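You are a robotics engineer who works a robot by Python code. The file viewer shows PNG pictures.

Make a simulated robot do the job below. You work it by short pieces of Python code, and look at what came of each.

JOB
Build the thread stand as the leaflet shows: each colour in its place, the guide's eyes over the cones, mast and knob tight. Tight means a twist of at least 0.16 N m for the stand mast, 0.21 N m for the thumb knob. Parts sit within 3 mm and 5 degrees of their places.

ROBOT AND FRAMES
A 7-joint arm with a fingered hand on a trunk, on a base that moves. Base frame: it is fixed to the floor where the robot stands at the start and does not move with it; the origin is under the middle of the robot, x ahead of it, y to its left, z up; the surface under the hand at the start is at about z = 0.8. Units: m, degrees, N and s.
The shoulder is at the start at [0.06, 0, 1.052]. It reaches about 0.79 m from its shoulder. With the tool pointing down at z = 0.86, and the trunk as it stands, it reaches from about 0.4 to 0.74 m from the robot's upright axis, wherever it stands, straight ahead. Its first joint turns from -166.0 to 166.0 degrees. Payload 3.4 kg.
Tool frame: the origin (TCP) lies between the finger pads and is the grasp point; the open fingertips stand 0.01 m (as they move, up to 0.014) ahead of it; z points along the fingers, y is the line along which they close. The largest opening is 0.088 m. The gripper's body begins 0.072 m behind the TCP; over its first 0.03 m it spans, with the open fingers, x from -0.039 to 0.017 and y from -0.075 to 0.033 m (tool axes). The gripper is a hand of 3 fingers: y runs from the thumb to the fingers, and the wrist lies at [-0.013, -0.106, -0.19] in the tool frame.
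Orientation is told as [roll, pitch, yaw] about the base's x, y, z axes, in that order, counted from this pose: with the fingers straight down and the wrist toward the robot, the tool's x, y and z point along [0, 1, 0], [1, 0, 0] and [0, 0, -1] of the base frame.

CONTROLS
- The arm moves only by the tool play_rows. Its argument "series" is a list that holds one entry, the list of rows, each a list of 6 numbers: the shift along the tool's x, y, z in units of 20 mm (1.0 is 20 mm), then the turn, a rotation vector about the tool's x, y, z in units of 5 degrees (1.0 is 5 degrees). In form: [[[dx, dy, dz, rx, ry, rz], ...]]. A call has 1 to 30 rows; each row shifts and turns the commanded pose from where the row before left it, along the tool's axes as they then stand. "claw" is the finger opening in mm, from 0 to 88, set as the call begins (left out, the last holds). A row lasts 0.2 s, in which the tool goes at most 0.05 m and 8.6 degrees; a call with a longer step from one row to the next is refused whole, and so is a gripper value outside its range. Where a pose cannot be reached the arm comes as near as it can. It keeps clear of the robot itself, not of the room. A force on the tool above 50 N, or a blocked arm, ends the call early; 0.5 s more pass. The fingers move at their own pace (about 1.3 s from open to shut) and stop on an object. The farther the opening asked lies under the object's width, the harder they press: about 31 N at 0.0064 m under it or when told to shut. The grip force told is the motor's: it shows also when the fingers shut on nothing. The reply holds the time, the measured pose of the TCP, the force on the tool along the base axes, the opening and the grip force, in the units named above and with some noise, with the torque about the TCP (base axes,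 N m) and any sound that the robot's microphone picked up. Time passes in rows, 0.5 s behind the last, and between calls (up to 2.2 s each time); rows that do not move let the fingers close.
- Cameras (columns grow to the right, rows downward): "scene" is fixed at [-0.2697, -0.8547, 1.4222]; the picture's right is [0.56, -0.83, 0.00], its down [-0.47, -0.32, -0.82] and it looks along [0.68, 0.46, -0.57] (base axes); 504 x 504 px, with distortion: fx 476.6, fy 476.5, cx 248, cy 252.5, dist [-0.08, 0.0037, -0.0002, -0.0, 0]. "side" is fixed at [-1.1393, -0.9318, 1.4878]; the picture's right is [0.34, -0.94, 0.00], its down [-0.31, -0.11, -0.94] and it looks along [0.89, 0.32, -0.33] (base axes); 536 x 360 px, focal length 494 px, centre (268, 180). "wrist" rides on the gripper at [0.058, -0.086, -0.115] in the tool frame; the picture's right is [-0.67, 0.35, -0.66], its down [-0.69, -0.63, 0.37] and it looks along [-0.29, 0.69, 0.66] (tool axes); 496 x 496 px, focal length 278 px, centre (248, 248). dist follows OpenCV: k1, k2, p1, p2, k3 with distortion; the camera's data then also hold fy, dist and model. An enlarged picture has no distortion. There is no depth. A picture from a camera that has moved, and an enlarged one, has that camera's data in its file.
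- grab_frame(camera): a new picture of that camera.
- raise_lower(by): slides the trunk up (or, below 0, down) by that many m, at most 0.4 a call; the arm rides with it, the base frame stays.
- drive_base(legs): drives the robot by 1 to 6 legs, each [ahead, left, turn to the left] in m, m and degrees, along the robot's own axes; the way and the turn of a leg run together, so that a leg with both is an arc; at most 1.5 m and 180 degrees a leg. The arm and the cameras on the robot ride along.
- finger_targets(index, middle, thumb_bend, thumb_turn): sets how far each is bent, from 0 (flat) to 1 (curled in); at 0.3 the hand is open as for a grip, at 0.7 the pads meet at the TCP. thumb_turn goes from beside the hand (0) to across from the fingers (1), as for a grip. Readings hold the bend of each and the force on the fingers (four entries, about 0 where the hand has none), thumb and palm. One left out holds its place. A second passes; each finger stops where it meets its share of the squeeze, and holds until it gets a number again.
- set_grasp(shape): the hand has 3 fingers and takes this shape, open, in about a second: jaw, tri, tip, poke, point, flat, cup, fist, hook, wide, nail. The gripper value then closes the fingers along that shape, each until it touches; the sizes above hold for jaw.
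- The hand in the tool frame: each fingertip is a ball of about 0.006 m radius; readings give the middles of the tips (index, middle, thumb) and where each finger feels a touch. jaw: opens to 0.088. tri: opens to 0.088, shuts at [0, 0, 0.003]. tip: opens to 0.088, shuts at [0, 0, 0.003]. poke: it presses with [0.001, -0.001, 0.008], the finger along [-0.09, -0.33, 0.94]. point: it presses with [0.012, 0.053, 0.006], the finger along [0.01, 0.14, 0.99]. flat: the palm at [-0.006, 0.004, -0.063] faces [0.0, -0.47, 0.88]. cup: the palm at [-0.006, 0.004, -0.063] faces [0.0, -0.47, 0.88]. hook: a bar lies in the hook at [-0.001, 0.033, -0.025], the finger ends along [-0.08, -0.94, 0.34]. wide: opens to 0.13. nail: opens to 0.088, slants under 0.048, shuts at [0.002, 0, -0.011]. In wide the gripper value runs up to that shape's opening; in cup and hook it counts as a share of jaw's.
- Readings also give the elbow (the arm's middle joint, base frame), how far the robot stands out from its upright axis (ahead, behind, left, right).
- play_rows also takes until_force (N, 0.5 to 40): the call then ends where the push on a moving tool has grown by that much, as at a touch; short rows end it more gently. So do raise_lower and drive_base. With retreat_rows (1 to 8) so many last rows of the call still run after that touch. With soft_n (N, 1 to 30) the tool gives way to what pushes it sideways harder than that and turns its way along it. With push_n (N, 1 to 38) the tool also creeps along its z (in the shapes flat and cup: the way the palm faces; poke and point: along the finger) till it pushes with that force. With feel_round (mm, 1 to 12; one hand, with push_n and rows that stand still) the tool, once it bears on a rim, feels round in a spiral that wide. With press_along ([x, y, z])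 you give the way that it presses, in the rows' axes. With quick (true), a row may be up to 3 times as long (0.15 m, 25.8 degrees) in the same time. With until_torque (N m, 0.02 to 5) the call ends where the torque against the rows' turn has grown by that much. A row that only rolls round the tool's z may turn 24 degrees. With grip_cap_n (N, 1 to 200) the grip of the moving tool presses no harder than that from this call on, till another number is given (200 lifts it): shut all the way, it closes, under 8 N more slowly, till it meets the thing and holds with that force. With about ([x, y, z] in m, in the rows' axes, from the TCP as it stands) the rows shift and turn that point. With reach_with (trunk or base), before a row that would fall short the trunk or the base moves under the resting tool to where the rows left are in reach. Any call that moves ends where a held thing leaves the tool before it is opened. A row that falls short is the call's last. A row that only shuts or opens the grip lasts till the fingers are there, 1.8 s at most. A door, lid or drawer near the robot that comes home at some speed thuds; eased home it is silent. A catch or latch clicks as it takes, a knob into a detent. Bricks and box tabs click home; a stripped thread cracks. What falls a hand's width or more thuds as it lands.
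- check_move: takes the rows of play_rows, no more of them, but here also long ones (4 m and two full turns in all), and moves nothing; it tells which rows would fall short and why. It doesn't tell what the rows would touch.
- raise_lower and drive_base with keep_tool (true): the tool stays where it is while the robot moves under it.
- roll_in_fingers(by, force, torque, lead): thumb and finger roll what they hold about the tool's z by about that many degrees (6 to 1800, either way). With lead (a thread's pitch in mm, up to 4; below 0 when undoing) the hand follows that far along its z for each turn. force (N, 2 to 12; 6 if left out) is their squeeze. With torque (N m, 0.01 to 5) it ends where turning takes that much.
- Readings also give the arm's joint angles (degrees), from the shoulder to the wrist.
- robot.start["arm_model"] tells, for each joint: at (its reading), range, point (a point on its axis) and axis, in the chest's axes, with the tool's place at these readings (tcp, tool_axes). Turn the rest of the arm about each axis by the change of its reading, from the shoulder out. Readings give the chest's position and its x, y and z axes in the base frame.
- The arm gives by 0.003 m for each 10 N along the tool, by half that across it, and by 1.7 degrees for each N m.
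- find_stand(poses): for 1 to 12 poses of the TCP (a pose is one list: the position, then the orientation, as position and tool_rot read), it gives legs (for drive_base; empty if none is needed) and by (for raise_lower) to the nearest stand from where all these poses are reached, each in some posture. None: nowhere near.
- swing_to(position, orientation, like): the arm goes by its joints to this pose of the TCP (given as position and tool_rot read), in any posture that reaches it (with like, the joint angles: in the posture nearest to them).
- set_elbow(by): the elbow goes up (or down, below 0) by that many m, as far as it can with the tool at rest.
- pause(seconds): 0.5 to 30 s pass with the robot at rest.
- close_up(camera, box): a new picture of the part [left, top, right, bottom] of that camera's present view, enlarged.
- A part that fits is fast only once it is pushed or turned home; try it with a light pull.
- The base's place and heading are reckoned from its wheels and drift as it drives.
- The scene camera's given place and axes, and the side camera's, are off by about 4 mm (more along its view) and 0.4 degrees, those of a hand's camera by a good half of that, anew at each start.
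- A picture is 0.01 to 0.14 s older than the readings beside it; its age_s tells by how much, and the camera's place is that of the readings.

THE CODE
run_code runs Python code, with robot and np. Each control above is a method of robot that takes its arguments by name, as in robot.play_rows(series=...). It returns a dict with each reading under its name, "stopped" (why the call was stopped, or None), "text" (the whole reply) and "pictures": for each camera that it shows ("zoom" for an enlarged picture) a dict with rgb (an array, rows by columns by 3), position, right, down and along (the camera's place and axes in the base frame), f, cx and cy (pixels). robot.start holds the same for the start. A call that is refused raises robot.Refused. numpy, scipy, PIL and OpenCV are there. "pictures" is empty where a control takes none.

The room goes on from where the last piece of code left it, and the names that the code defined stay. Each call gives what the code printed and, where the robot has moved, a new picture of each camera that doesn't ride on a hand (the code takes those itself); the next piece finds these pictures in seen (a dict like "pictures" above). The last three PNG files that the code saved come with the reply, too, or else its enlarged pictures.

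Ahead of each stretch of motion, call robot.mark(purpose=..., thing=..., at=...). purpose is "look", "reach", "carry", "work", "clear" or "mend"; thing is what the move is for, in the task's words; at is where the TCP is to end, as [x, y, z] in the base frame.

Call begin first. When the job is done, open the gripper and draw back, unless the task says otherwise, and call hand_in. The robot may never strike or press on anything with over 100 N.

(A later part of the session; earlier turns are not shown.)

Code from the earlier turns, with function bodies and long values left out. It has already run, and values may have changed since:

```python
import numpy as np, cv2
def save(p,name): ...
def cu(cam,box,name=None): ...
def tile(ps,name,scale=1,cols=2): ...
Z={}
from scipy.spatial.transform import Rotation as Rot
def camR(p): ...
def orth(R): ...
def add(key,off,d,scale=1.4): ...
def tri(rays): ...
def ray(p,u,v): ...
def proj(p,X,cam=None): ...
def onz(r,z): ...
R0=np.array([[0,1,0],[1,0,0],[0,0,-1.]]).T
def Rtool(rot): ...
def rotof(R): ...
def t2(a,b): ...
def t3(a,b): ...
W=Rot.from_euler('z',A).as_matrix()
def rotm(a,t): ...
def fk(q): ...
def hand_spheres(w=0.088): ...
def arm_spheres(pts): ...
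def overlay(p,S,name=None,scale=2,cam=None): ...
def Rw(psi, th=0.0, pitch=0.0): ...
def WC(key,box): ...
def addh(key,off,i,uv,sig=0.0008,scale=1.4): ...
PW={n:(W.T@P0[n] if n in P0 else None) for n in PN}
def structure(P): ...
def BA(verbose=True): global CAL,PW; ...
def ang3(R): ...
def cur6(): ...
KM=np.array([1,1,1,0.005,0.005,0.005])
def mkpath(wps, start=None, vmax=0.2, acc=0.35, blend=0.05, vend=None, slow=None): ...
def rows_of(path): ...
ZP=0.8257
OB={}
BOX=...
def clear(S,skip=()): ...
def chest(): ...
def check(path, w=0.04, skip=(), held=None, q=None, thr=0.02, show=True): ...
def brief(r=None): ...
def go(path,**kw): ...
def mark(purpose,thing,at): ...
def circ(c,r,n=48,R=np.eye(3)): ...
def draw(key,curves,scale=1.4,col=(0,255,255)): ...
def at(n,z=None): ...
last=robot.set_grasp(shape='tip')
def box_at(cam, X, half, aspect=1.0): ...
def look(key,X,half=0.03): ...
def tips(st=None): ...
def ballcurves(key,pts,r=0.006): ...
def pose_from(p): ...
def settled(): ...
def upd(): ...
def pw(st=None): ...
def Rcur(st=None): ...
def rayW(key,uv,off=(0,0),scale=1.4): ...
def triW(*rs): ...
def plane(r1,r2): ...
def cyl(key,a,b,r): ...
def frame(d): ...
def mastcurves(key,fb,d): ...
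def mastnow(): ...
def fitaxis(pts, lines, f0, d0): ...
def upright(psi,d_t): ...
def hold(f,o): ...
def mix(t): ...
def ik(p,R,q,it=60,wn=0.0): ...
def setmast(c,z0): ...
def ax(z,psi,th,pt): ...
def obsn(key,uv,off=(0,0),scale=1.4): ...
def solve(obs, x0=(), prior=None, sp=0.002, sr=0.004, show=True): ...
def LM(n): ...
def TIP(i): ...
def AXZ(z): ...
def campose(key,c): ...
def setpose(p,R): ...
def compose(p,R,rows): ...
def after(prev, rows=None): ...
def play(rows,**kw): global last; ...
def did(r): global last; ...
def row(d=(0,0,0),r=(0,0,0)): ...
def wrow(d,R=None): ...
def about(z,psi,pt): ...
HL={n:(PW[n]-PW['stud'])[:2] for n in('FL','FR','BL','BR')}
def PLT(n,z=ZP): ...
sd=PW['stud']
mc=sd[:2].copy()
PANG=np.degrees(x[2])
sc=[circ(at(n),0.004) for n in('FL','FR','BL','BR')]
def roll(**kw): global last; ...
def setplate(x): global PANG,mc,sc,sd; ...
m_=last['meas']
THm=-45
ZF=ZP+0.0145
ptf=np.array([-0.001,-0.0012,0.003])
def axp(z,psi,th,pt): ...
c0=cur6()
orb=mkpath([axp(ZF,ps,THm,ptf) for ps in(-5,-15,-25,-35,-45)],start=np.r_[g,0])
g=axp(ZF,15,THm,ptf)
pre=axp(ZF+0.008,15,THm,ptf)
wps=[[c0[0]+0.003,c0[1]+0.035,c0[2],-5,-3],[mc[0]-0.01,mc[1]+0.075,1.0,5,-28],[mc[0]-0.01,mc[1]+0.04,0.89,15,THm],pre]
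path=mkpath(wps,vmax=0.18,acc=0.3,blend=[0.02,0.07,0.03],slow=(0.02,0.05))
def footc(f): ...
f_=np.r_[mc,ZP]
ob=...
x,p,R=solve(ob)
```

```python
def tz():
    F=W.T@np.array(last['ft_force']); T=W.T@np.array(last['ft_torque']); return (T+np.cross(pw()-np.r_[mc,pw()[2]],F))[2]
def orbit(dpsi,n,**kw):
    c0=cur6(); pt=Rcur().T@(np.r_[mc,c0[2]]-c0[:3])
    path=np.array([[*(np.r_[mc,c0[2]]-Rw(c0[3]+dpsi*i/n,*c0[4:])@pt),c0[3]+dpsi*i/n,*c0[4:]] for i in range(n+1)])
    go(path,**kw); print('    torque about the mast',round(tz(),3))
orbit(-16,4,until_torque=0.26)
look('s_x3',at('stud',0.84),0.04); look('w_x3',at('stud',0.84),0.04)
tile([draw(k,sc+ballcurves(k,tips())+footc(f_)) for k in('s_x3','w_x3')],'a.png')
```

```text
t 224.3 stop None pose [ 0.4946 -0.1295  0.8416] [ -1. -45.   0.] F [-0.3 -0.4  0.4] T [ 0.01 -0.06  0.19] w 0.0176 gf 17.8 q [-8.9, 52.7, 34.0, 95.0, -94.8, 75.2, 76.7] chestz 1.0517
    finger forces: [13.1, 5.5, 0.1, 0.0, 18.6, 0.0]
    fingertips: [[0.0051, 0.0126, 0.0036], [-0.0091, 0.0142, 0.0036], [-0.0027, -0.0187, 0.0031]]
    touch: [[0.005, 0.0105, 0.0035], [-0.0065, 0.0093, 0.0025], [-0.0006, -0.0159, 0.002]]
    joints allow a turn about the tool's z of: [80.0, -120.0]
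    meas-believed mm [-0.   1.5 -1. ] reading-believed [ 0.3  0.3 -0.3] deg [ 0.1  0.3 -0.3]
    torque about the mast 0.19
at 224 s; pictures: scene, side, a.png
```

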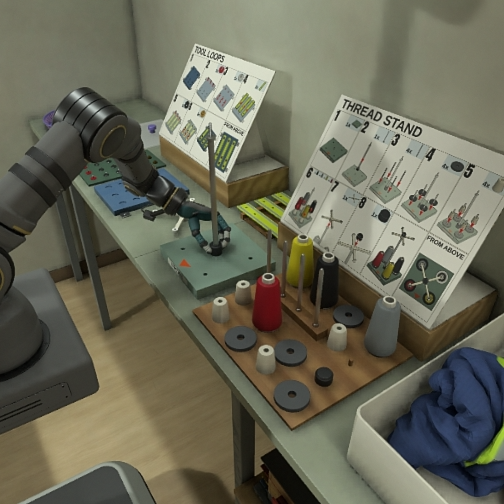

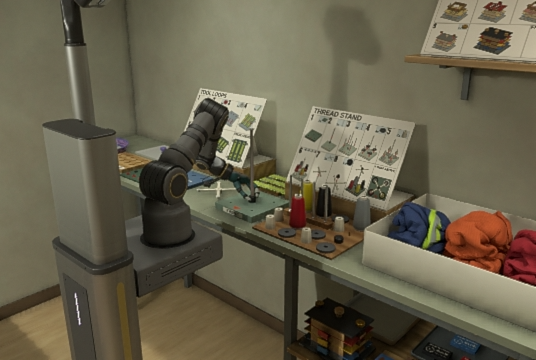

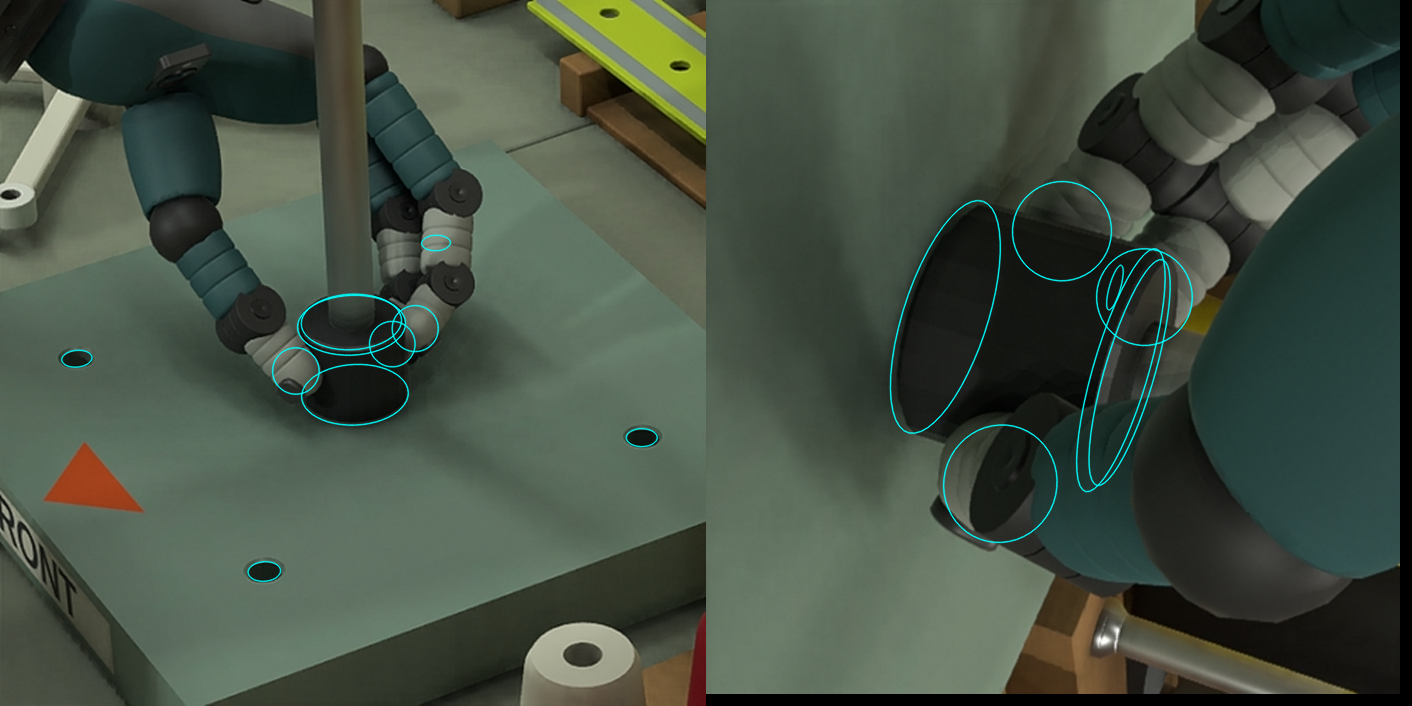

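```python
orbit(-12,3,until_torque=0.10)
look('s_x4',at('stud',0.84),0.04); look('w_x4',at('stud',0.84),0.04)
tile([draw(k,sc+ballcurves(k,tips())+footc(f_)) for k in('s_x4','w_x4')],'a.png')
```

```text
t 225.4 stop None pose [ 0.4952 -0.1298  0.8416] [-13. -45.  -0.] F [-0.9 -1.  -0.6] T [ 0.05 -0.05  0.3 ] w 0.0172 gf 17.7 q [-11.9, 58.1, 33.2, 83.5, -87.3, 83.1, 76.2] chestz 1.0516
    finger forces: [13.7, 5.6, 0.1, 0.0, 19.8, 0.1]
    fingertips: [[0.0051, 0.0126, 0.0036], [-0.0095, 0.0128, 0.0034], [-0.0023, -0.0197, 0.0028]]
    touch: [[0.0034, 0.0097, 0.0035], [-0.0078, 0.0105, 0.0023], [-0.0012, -0.0161, 0.0027]]
    joints allow a turn about the tool's z of: [60.0, -120.0]
    meas-believed mm [ 0.5  1.6 -1.6] reading-believed [ 1.1  0.6 -0.9] deg [0.2 0.2 0. ]
    torque about the mast 0.3
at 225 s; pictures: scene, side, a.png
```

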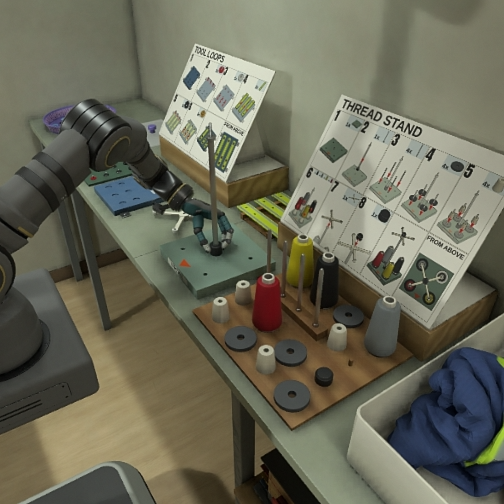

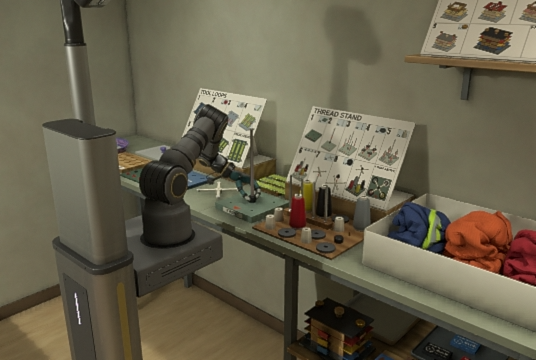

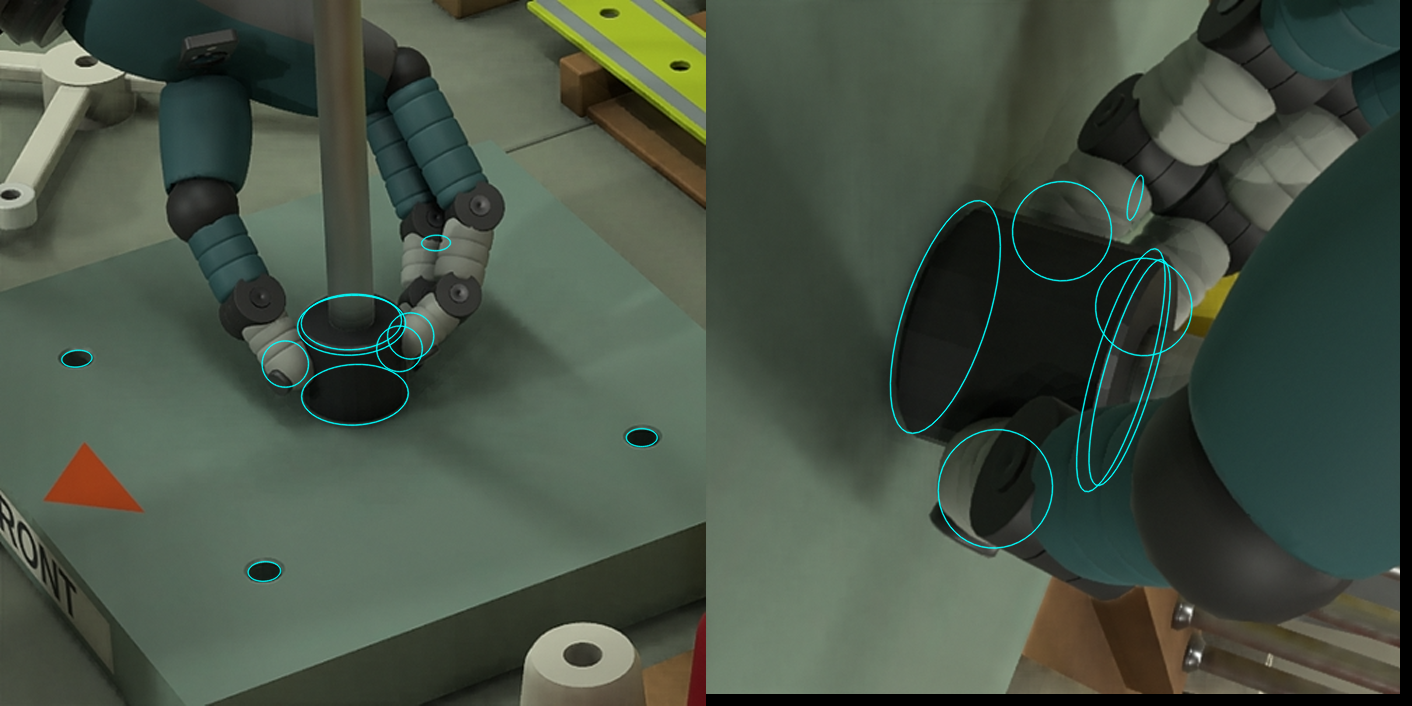

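```python
did(robot.pause(seconds=0.5)); print('torque',tz())
from scipy.optimize import minimize
def hand_tip(w):
    H=hand_spheres(w); return H
def obarr(skip=()):
    return np.array([v for n,v in OB.items() if n not in skip]),np.array([np.r_[lo,hi] for n,(lo,hi) in BOX.items() if n not in skip])
def dmin(S,ob,bx):
    # S (...,4) -> least clearance over the last sphere axis
    P=S[...,None,:3]; zc=np.clip(P[...,2],ob[:,2],ob[:,3]); rr=ob[:,4]+(ob[:,5]-ob[:,4])*(zc-ob[:,2])/(ob[:,3]-ob[:,2])
    dr=np.hypot(P[...,0]-ob[:,0],P[...,1]-ob[:,1])-rr
    d=np.where(dr>0,np.hypot(dr,P[...,2]-zc),np.abs(P[...,2]-zc)+dr*(P[...,2]==zc)).min(-1)
    d=np.minimum(d,np.linalg.norm(P-np.clip(P,bx[:,:3],bx[:,3:]),axis=-1).min(-1))
    a=np.array([0.648,0.868]); e=np.array([0.14,0.27]); t=np.clip(((S[...,[0,2]]-a)@e)/(e@e),0,1); q=a+t[...,None]*e
    dl=np.hypot(S[...,0]-q[...,0],S[...,2]-q[...,1])
    for v0,v1 in((-0.585,-0.16),(0.07,0.5)): d=np.minimum(d,np.hypot(dl,S[...,1]-np.clip(S[...,1],v0,v1)))
    return (d-S[...,3]).min(-1)
def bez(Pc,n):
    from math import comb
    t=np.linspace(0,1,n)[:,None]; k=len(Pc)-1
    return sum(comb(k,i)*t**i*(1-t)**(k-i)*Pc[i] for i in range(k+1))
def route(a,b,guess,w=0.04,held=None,skip=(),margin=0.022,da=(0,0,1),db=(0,0,1),la=0.06,lb=0.06,n=36):
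    # smooth curve from pose a (leaving along da) to pose b (arriving against db); held: spheres in tool axes
    a=np.r_[a,np.zeros(6-len(a))]; b=np.r_[b,np.zeros(6-len(b))]; H=hand_spheres(w)[::1]
    if held is not None: H=np.r_[H,held]
    ob,bx=obarr(skip)
    def spheres(X):
        Rs=Rot.from_euler('ZXY',X[:,3:],degrees=True).as_matrix()@R0
        S=np.empty((len(X),len(H)+3,4)); S[:,:len(H),:3]=np.einsum('nij,kj->nki',Rs,H[:,:3])+X[:,None,:3]; S[:,:len(H),3]=H[:,3]
        wp=S[:,0,:3]; el=np.array([0.04,-0.255,1.052])*0.62+wp*0.38+[0,0,0.17]
        for j,t in enumerate((0.18,0.36,0.54)): S[:,len(H)+j,:3]=wp+(el-wp)*t; S[:,len(H)+j,3]=0.05
        return S
    d0=dmin(spheres(np.array([a,b])),ob,bx)
    def ctrl(y):
        v=y[2:].reshape(-1,5)/KM[:5]
        return np.array([a,a+np.r_[np.array(da)*(la+abs(y[0])),0,0,0]]+[np.r_[q,a[5]+(b[5]-a[5])*(i+1)/(len(v)+1)] for i,q in enumerate(v)]+[b+np.r_[np.array(db)*(lb+abs(y[1])),0,0,0],b])
    def cost(y,full=False):
        X=bez(ctrl(y),n); D=np.diff(X*KM*[1,1,1,.6,.6,.6],axis=0); seg=np.linalg.norm(D,axis=1); s=np.r_[0,np.cumsum(np.linalg.norm(D[:,:3],axis=1))]
        need=np.minimum(margin,np.minimum(d0[0]+0.2*s,d0[1]+0.2*(s[-1]-s))); d=dmin(spheres(X),ob,bx)
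        if full: return seg.sum(),(d-need).min()
        return seg.sum()+2500*np.sum(np.maximum(need-d,0)**2)+4*np.sum(np.diff(D,axis=0)**2)*n
    y0=np.r_[0.01,0.01,(np.array(guess,float)*KM[:5]).ravel()]
    r=minimize(cost,y0,method='L-BFGS-B',options=dict(maxiter=60,eps=2e-4)); print('route len, slack',np.round(cost(r.x,True),3))
    return list(bez(ctrl(r.x),25)[1:])
import time; t0=time.time()
c0=cur6(); Rc=Rcur(); a1=c0.copy(); a1[:3]+=np.array([0,0,0.012])-Rc[:,2]*0.01
b1=[*PW['pin1'][:2],0.976,0,0]
wps=route(a1,b1,[[0.42,-0.03,0.98,-5,-25],[0.36,-0.15,1.0,0,-10],[0.42,-0.3,1.0,0,0]],w=0.046,da=-Rc[:,2],la=0.03,lb=0.04)
path=mkpath([a1]+wps,vmax=0.22,acc=0.35,blend=0.02); print(time.time()-t0); print(np.round(path,3)); check(path,0.046,thr=0.03); print(robot.check_move(series=[rows_of(path)])['text'])
```

```text
t 225.9 stop None pose [ 0.4951 -0.1298  0.8418] [-13.  -45.1   0. ] F [-0.2 -2.3 -0.3] T [ 0.04 -0.05  0.27] w 0.0172 gf 17.9 q [-11.9, 58.1, 33.2, 83.4, -87.3, 83.2, 76.2] chestz 1.0517
    mean force: [-0.72, -1.25, -0.37]
    finger forces: [13.5, 5.8, 0.0, 0.0, 19.0, 0.1]
    fingertips: [[0.0051, 0.0126, 0.0036], [-0.0095, 0.0128, 0.0034], [-0.0009, -0.0201, 0.0029]]
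    touch: [[0.0055, 0.0104, 0.0034], [-0.0073, 0.0106, 0.002], [-0.0017, -0.0158, 0.0018]]
    meas-believed mm [ 0.5  1.6 -1.6] reading-believed [ 1.   0.6 -0.9] deg [0.2 0.2 0. ]
torque 0.26656093753852506
route len, slack [ 0.382 -0.   ]
19.89112687110901
[[  0.495  -0.13    0.842 -13.025 -45.069   0.002]
 [  0.496  -0.128   0.848 -13.024 -45.068   0.002]
 [  0.497  -0.12    0.863 -12.863 -44.928   0.002]
 [  0.493  -0.105   0.871 -11.481 -43.657   0.002]
 [  0.479  -0.089   0.878  -8.602 -40.612   0.002]
 [  0.457  -0.086   0.887  -5.802 -36.812   0.002]
 [  0.434  -0.099   0.9    -3.788 -32.659   0.001]
 [  0.419  -0.124   0.915  -2.732 -28.233   0.001]
 [  0.418  -0.154   0.931  -2.351 -23.679   0.001]
 [  0.43   -0.182   0.946  -2.153 -19.09    0.001]
 [  0.45   -0.207   0.959  -1.862 -14.561   0.   ]
 [  0.474  -0.229   0.971  -1.419 -10.087   0.   ]
 [  0.499  -0.25    0.98   -0.853  -5.705   0.   ]
 [  0.517  -0.267   0.984  -0.358  -2.347   0.   ]
 [  0.528  -0.278   0.981  -0.063  -0.413   0.   ]
 [  0.53   -0.28    0.976   0.      0.      0.   ]]
rows 15 ikerr 0.0 qend [ 24  16  21 105  -6  23  -1] margin 21.0 {'plate': (6, 0), 'mfoot': (7, 0), 'mast': (15, 0), 'pin1': (21, 12)}
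every row is in reach
fingertips at the last pose, as now bent (base frame): [[0.394, -0.464, 0.973], [0.388, -0.477, 0.973], [0.361, -0.457, 0.973]]
at 226 s; pictures: scene, side
```

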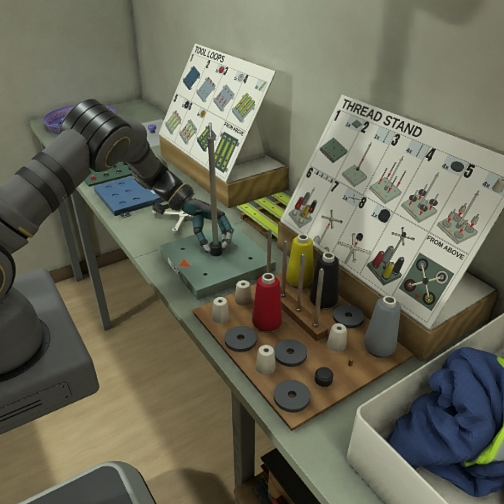

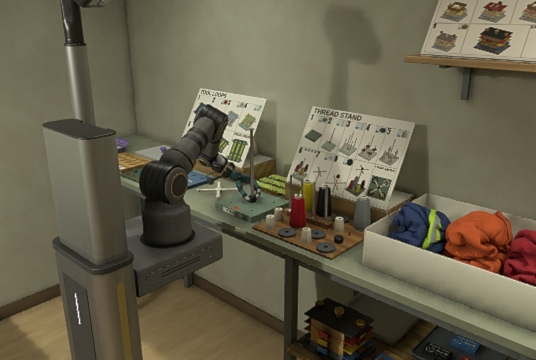

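```python
mark('clear','stand mast',a1)
play([[0]*6],claw=46)
mark('reach','spool pin',[*PW['pin1'][:2],0.945])
go(path)
did(robot.set_grasp(shape='tip'))
def pinc(key,top,d=np.array([0,0,-1.]),L=0.1266):
    F=frame(d); return cyl(key,top+0.006*d,top+(L-0.003)*d,0.004)+[circ(top,0.0018,R=F),circ(top+L*d,0.0057,R=F)]
lm=lambda:[circ(at(n),0.0043) for n in('adA','adB','adC','adD') if n in OB]+[circ(at(n),0.007) for n in('yel','blk','red','gry') if n in OB]+[circ(at(n),0.0065) for n in('padA','padB','padC','padD') if n in OB]
look('w_a1',PW['pin1']-[0,0,0.03],0.07); look('s_a1',PW['pin1']+[0,0,0.01],0.05)
tile([draw(k,lm()+ballcurves(k,tips())+pinc(k,PW['pin1'])+pinc(k,PW['pin2'])) for k in('w_a1','s_a1')],'a.png')
```

```text
t 227.4 stop None pose [ 0.4951 -0.1298  0.8418] [-13.  -45.1   0. ] F [ 0.6 -0.3  0.5] T [-0.   -0.04 -0.01] w 0.0458 gf 0.1 q [-12.0, 58.4, 33.2, 82.8, -87.0, 83.5, 76.0] chestz 1.0516
    mean force: [-0.11, -0.45, -0.2]
    finger forces: [0.0, 0.0, 0.0, 0.0, 0.0, 0.0]
    fingertips: [[0.006, 0.0291, 0.0036], [-0.0086, 0.0283, 0.0027], [-0.0003, -0.0296, 0.0029]]
    joints allow a turn about the tool's z of: [60.0, -120.0]
    meas-believed mm [-0.2  1.8  0.6] reading-believed [ 1.3  0.8 -1.1] deg [-0.2  0.1  0.1]
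t 230.8 stop None pose [ 0.5296 -0.2801  0.976 ] [-0.  0.  0.] F [ 0.1  0.9 -0.4] T [-0.01 -0.01  0.02] w 0.046 gf 0.0 q [52.2, 24.5, 55.0, 104.6, -36.6, 26.7, 21.4] chestz 1.0506
    finger forces: [0.0, 0.0, 0.1, 0.0, 0.0, 0.0]
    fingertips: [[0.006, 0.0291, 0.0036], [-0.0108, 0.0285, 0.0029], [-0.0003, -0.0296, 0.0029]]
    joints allow a turn about the tool's z of: [130.0, -110.0]
    meas-believed mm [-0.2 -2.4 -0.4] reading-believed [ 0.2 -2.1  0. ] deg [ 0.1  0.1 -0.1]
t 231.7 stop None pose [ 0.5293 -0.2798  0.9767] [-0. -0.  0.] F [0.4 1.  1. ] T [-0.02  0.02  0.  ] w 0.0798 gf 0.2 q [52.1, 24.4, 54.9, 104.7, -36.7, 26.6, 21.5] chestz 1.0506
    finger forces: [0.0, 0.0, 0.0, 0.1, 0.0, 0.0]
    fingertips: [[0.0005, 0.0471, 0.0035], [-0.0081, -0.0038, -0.037], [-0.0008, -0.0485, 0.0017]]
    meas-believed mm [-0.2 -2.4 -0.4] reading-believed [ 0.2 -2.  -1.2] deg [ 0.1  0.1 -0.1]
at 232 s; pictures: scene, side, a.png
```

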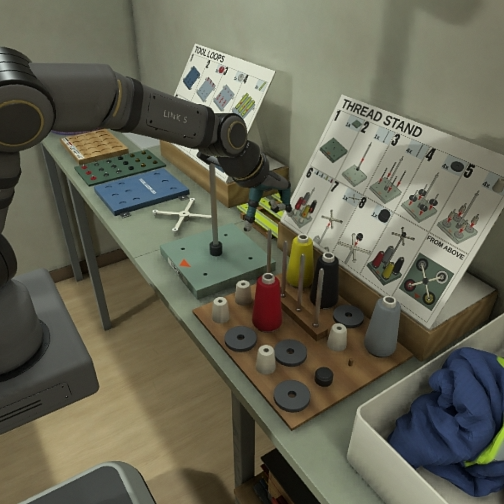

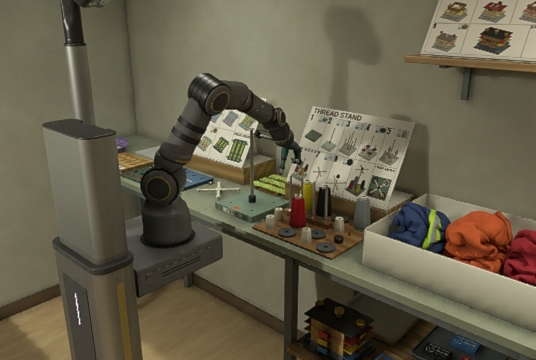

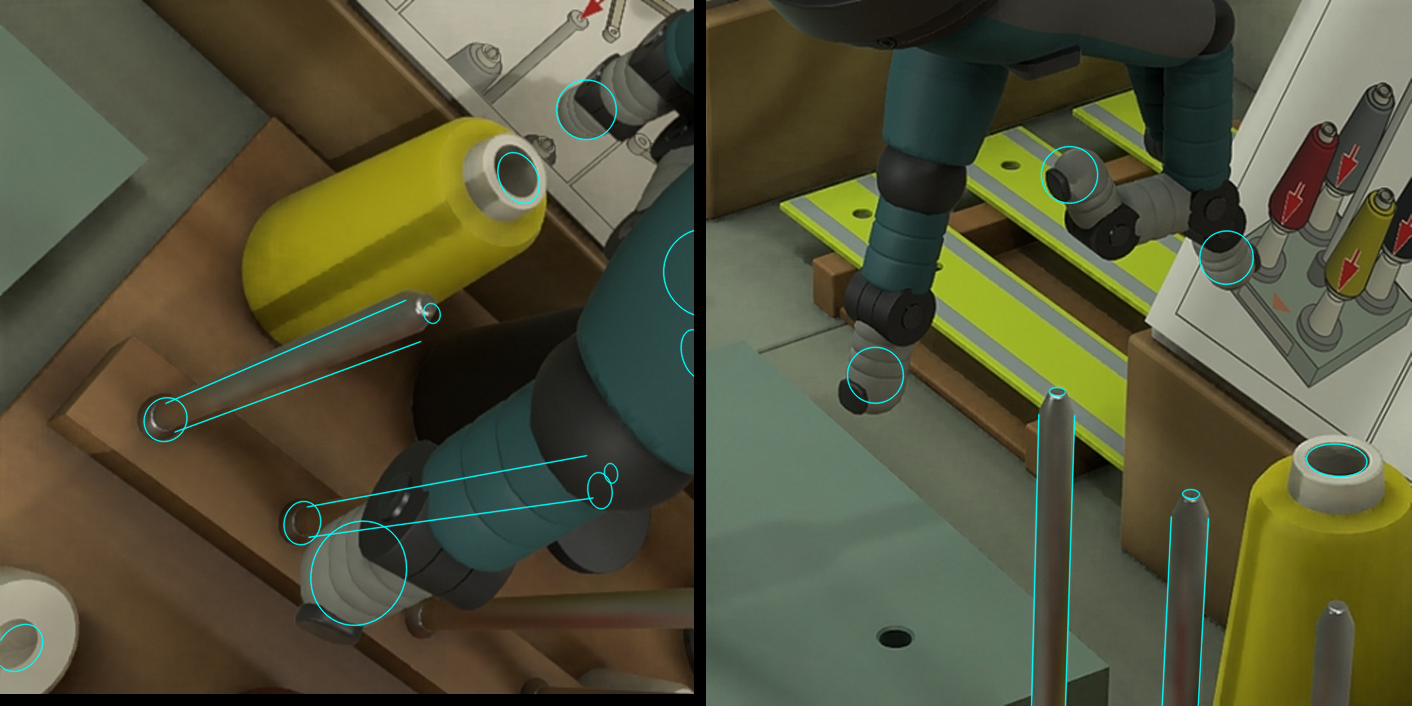

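```python
ob=[(obsn('w_a1',(516,170.5)),LM('yel'),5e-4),(obsn('w_a1',(428,306)),LM('pin1'),3e-4),(obsn('w_a1',(161,416)),LM('pb1'),6e-4),(obsn('w_a1',(297,520)),LM('pb2'),6e-4),(obsn('s_a1',(1069,178),(706,0)),TIP(1),7e-4)]
x,p,R=solve(ob); print(R.T@(PW['pin1']-p)); setpose(p,R)
ptp=np.array([0.0004,-0.0007,-0.009])   # pin top in tool axes when held
gp=PW['pin1']-Rw(0)@ptp
go(mkpath([[*gp[:2],gp[2]+0.015,0,0],[*gp,0,0]],vmax=0.05,acc=0.15),claw=20)
look('w_a2',pw(),0.025); look('s_a2',pw(),0.03)
tile([draw(k,lm()+ballcurves(k,tips())+pinc(k,PW['pin1'])) for k in('w_a2','s_a2')],'a.png')
```

```text
hand err mm [-0.6 -1.4 -0.1] deg [-0.13 -0.08  0.02] res [-0.1  0.5 -0.  -0.1 -0.5  0.1  0.9 -0.5  0.3  0.1]
[0.0011 0.0009 0.0227]
t 235.5 stop None pose [ 0.5303 -0.2805  0.9449] [ 0.  0. -0.] F [0.4 0.2 0.1] T [ 0.01 -0.04 -0.01] w 0.0241 gf 5.8 q [46.4, 26.5, 48.2, 106.4, -41.7, 21.8, 26.4] chestz 1.0506
    finger forces: [0.0, 0.0, 0.1, 0.0, 0.0, 0.0]
    fingertips: [[0.0003, 0.0161, 0.0029], [-0.0072, -0.0034, -0.0401], [0.0005, -0.0164, 0.0019]]
    joints allow a turn about the tool's z of: [130.0, -110.0]
    meas-believed mm [ 0.5  0.4 -1.1] reading-believed [ 0.5  0.8 -0.7] deg [ 0.2  0.1 -0.1]
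at 236 s; pictures: scene, side, a.png
```

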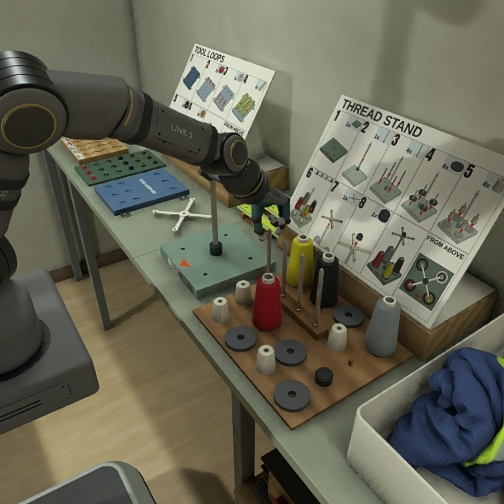

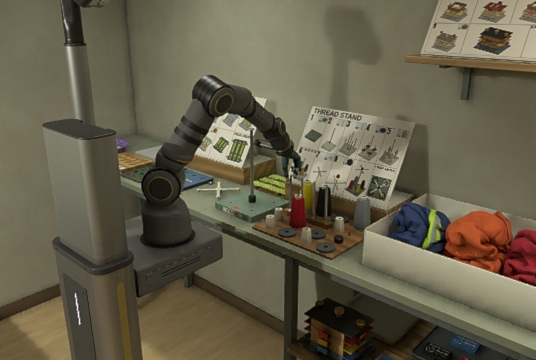

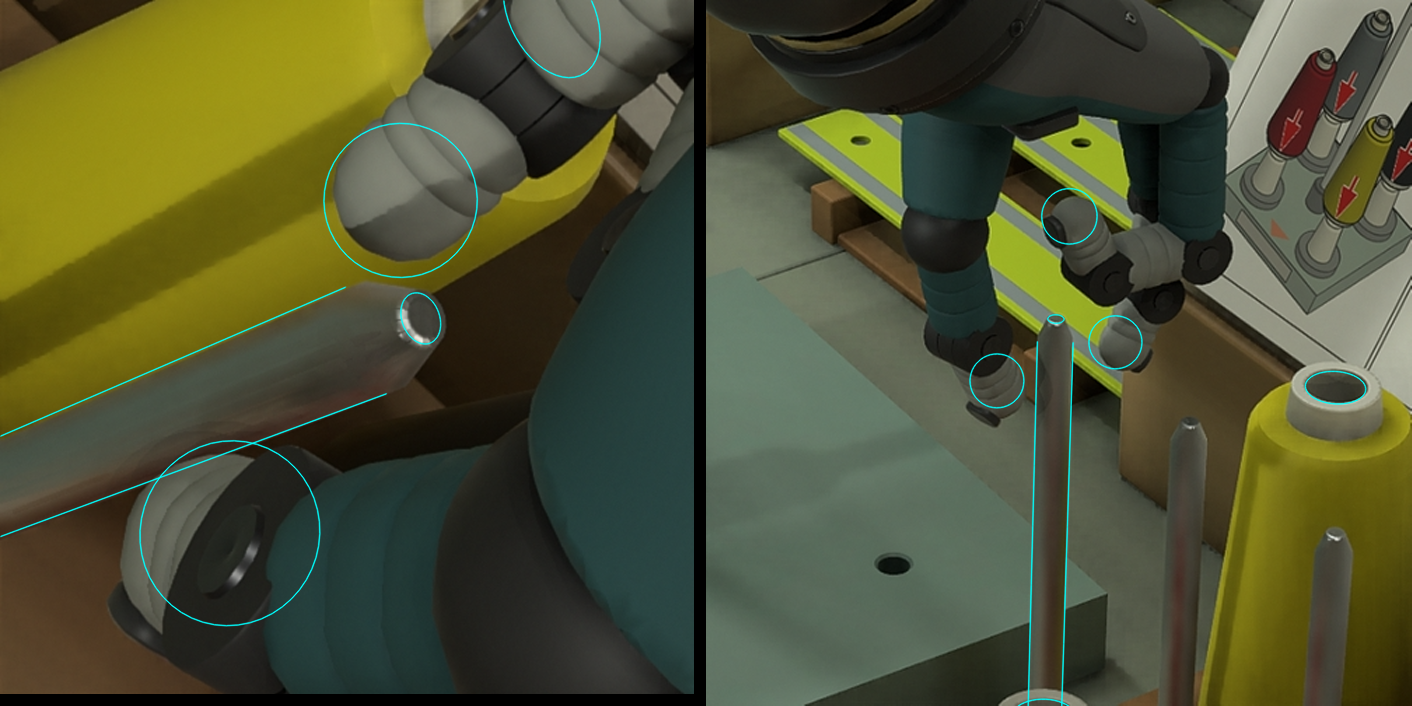

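```python
play([[0]*6]*2,claw=0,grip_cap_n=5)
OB.pop('pin1')
heldpin=np.array([[0,0,z,0.0058] for z in np.arange(0.012,0.133,0.012)])
c0=cur6(); a1=c0.copy(); a1[2]+=0.022
b1=[*(np.r_[PW['BL'][:2],0.954+0.028]-Rw(-45)@ptp),-45,0]
t0=time.time()
w1=route(a1,b1,[[0.58,-0.22,1.1,-10,0],[0.60,-0.10,1.1,-35,0]],w=0.01,held=heldpin,la=0.02,lb=0.03)
print(time.time()-t0)
path=mkpath([a1]+w1,vmax=0.22,acc=0.3,blend=0.02); print(np.round(path,3))
check(path,0.01,thr=0.03,held=[[0,0,-z,0.0058] for z in np.arange(0.012,0.133,0.012)]); print(robot.check_move(series=[rows_of(path)])['text'])
look('w_a3',pw(),0.025); look('s_a3',pw(),0.03)
tile([draw(k,lm()+ballcurves(k,tips())+pinc(k,PW['pin1'])) for k in('w_a3','s_a3')],'a.png')
```

```text
t 237.2 stop None pose [ 0.5303 -0.2805  0.9449] [ 0.  0. -0.] F [ 0.4 -0.  -0.2] T [ 0.01 -0.01  0.01] w 0.0041 gf 3.0 q [46.2, 26.6, 48.0, 106.3, -41.8, 21.8, 26.5] chestz 1.0506
    mean force: [0.06, 0.14, 0.1]
    finger forces: [2.9, 0.0, 0.0, 0.0, 2.7, 0.1]
    fingertips: [[0.0011, 0.0073, 0.0033], [-0.0072, -0.003, -0.0439], [-0.0001, -0.0096, 0.0015]]
    touch: [[0.002, 0.0027, 0.0041], -, [0.0011, -0.0055, 0.0024]]
    joints allow a turn about the tool's z of: [130.0, -110.0]
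    meas-believed mm [ 1.   0.6 -1.5] reading-believed [ 0.7  0.3 -1.2] deg [ 0.2  0.1 -0.1]
route len, slack [ 0.323 -0.   ]
21.08238697052002
[[  0.53   -0.281   0.945   0.      0.     -0.   ]
 [  0.53   -0.281   0.95   -0.     -0.     -0.   ]
 [  0.53   -0.28    0.966  -0.056  -0.013  -0.   ]
 [  0.532  -0.273   0.983  -1.268  -0.283  -0.   ]
 [  0.536  -0.258   1.001  -4.179  -0.872  -0.   ]
 [  0.541  -0.236   1.022  -8.706  -1.656  -0.   ]
 [  0.547  -0.212   1.04  -14.06   -2.382  -0.   ]
 [  0.552  -0.187   1.054 -19.901  -2.909  -0.   ]
 [  0.555  -0.161   1.059 -26.134  -3.119  -0.   ]
 [  0.557  -0.135   1.055 -32.444  -2.873  -0.   ]
 [  0.556  -0.112   1.038 -38.094  -2.126  -0.   ]
 [  0.554  -0.094   1.014 -42.125  -1.138  -0.   ]
 [  0.552  -0.084   0.993 -44.166  -0.396  -0.   ]
 [  0.55   -0.081   0.978 -44.879  -0.064  -0.   ]
 [  0.55   -0.08    0.973 -45.      0.      0.   ]]
rows 14 ikerr 0.0 qend [-14  40  25  71 -56  72  96] margin 39.0 {'H:holder': (-6, 0), 'H:tray': (1, 0), 'H:table': (7, 0), 'H:plate': (9, 13), 'mtop': (20, 8), 'mcol': (21, 8), 'mast': (26, 8)}
every row is in reach
fingertips at the last pose, as now bent (base frame): [[0.481, -0.293, 0.969], [0.47, -0.287, 1.017], [0.474, -0.277, 0.971]]
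at 237 s; pictures: scene, side, a.png
```

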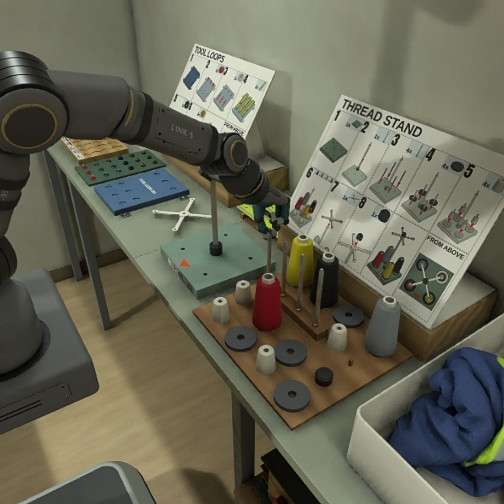

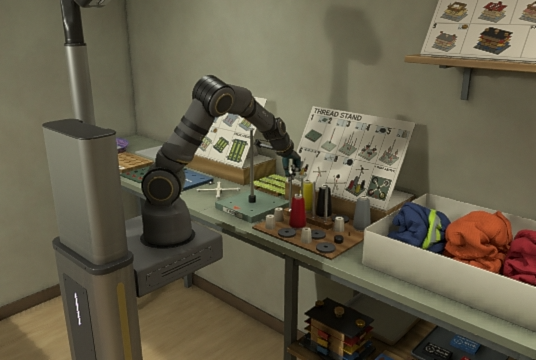

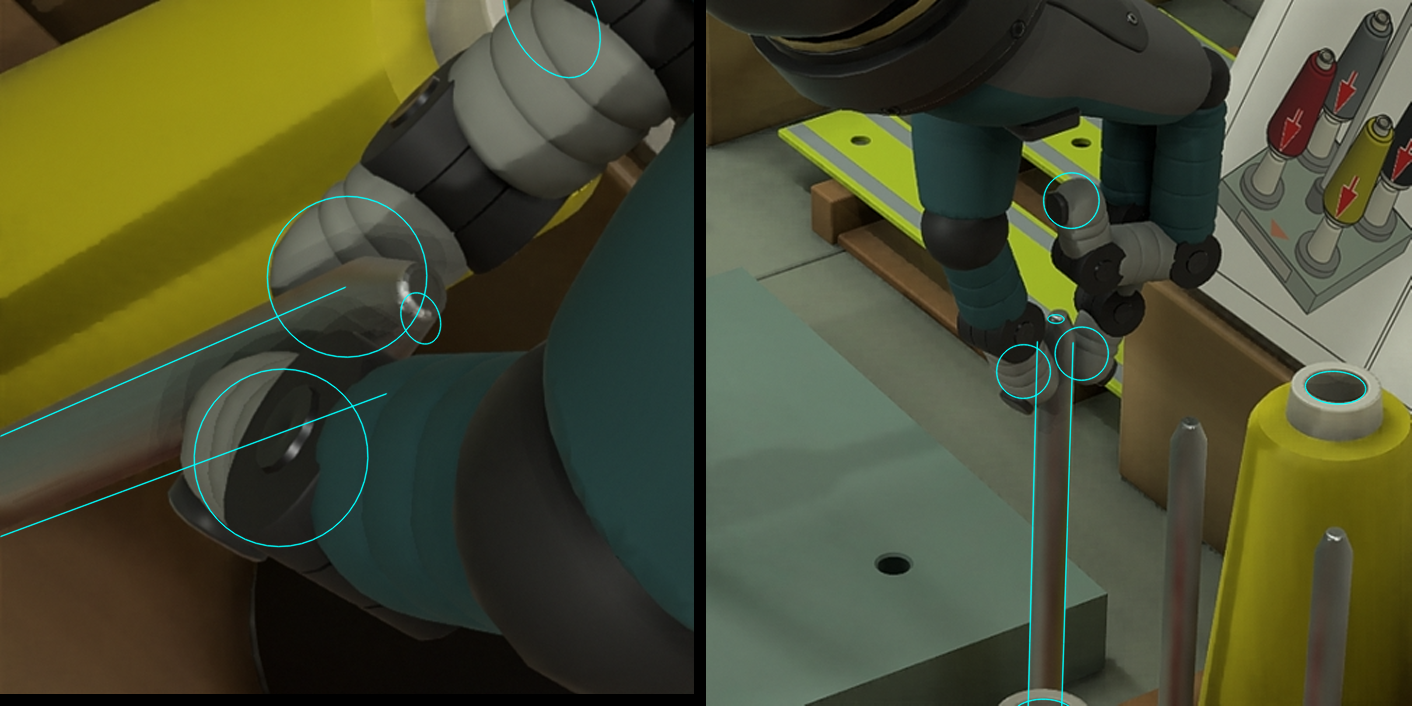

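```python
mark('carry','spool pin',b1)
go(mkpath([[*c0[:2],c0[2]+0.008,0,0]],vmax=0.02,acc=0.05))
look('w_a4',pw(),0.025); look('s_a4',pw(),0.03)
tile([draw(k,lm()+ballcurves(k,tips())+pinc(k,PW['pin1']+[0,0,0.008])) for k in('w_a4','s_a4')],'a.png')
```

```text
t 238.6 stop None pose [ 0.5303 -0.2805  0.9529] [ 0.  0. -0.] F [ 0.9  0.2 -0.7] T [ 0.    0.   -0.01] w 0.0036 gf 3.1 q [47.6, 26.0, 49.7, 105.9, -40.2, 23.1, 25.0] chestz 1.0506
    finger forces: [2.8, 0.0, 0.1, 0.1, 2.8, 0.0]
    fingertips: [[0.0011, 0.0073, 0.0033], [-0.0068, -0.0031, -0.0449], [-0.0001, -0.0096, 0.0015]]
    touch: [[0.0026, 0.0029, 0.0043], -, [0.0018, -0.0054, 0.0016]]
    joints allow a turn about the tool's z of: [130.0, -110.0]
    meas-believed mm [ 1.5  0.1 -1.9] reading-believed [ 0.1  0.5 -1.2] deg [ 0.2  0.1 -0.1]
at 239 s; pictures: scene, side, a.png
```

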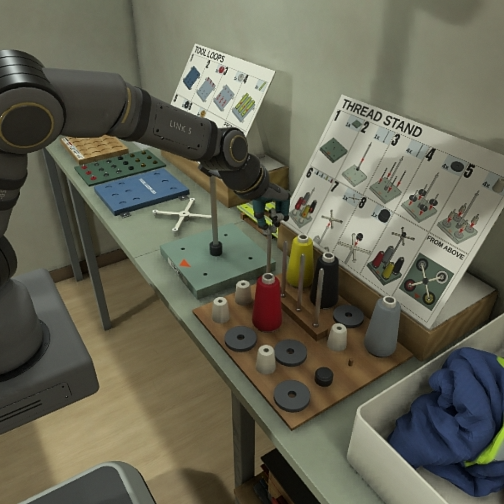

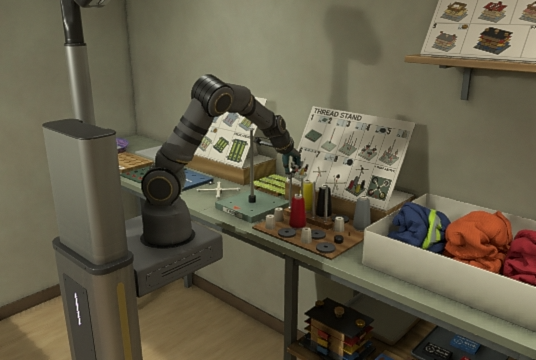

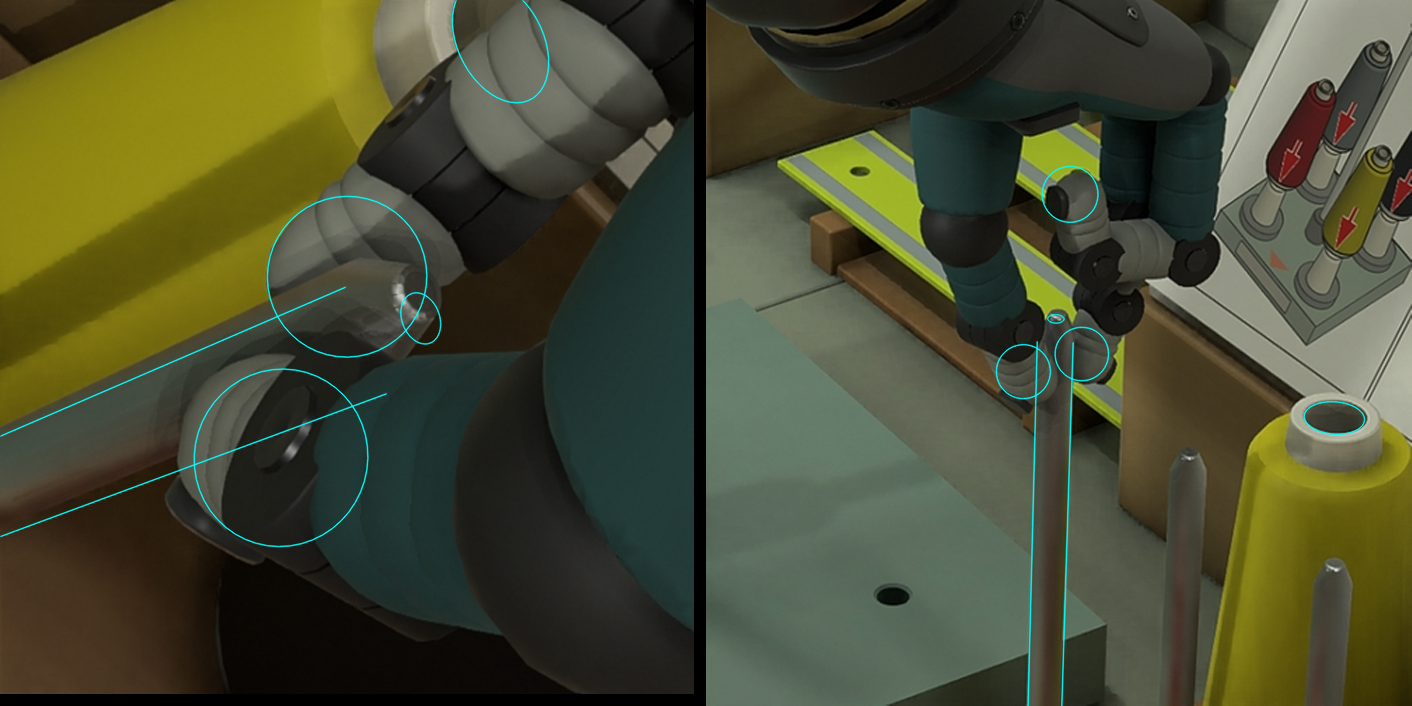

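```python
ptp=np.array([0.0013,0.0,-0.009])
b1=[*(np.r_[PW['BL'][:2],0.954+0.027]-Rw(-45)@ptp),-45,0]
w1=[w+np.r_[(np.array(b1[:3])-w1[-1][:3])*(i+1)/len(w1),0,0,0] for i,w in enumerate(w1)]
path=mkpath([a1]+w1,vmax=0.2,acc=0.25,blend=0.02)
go(path)
def lookpin(tag,n):
    h=PW[n]; look('w_'+tag,h+[0,0,0.012],0.035); look('s_'+tag,h+[0,0,0.012],0.03); look('d_'+tag,h+[0,0,0.012],0.03); look('w_'+tag+'t',pw(),0.025)
    top=pw()+Rcur()@ptp
    tile([draw(k,sc+pinc(k,top)+ballcurves(k,tips())) for k in('w_'+tag,'s_'+tag,'d_'+tag,'w_'+tag+'t')],'a.png')
lookpin('a5','BL')
```

```text
t 241.7 stop None pose [ 0.549  -0.0803  0.972 ] [-45.   0.   0.] F [-1.  -0.4 -1.7] T [ 0.   -0.01 -0.02] w 0.0035 gf 3.3 q [-8.2, 42.3, 33.7, 71.5, -61.4, 73.9, 97.7] chestz 1.0503
    finger forces: [2.6, 0.0, 0.0, 0.0, 2.7, 0.0]
    fingertips: [[0.0011, 0.0073, 0.0033], [-0.0068, -0.0031, -0.0449], [0.0016, -0.0084, 0.0028]]
    touch: [[0.0022, 0.0029, 0.0029], -, [0.0017, -0.005, 0.0026]]
    joints allow a turn about the tool's z of: [30.0, -150.0]
    meas-believed mm [ 2.  -0.8 -0.4] reading-believed [ 1.5  2.  -0.8] deg [0.2 0.  0.3]
at 242 s; pictures: scene, side, a.png
```

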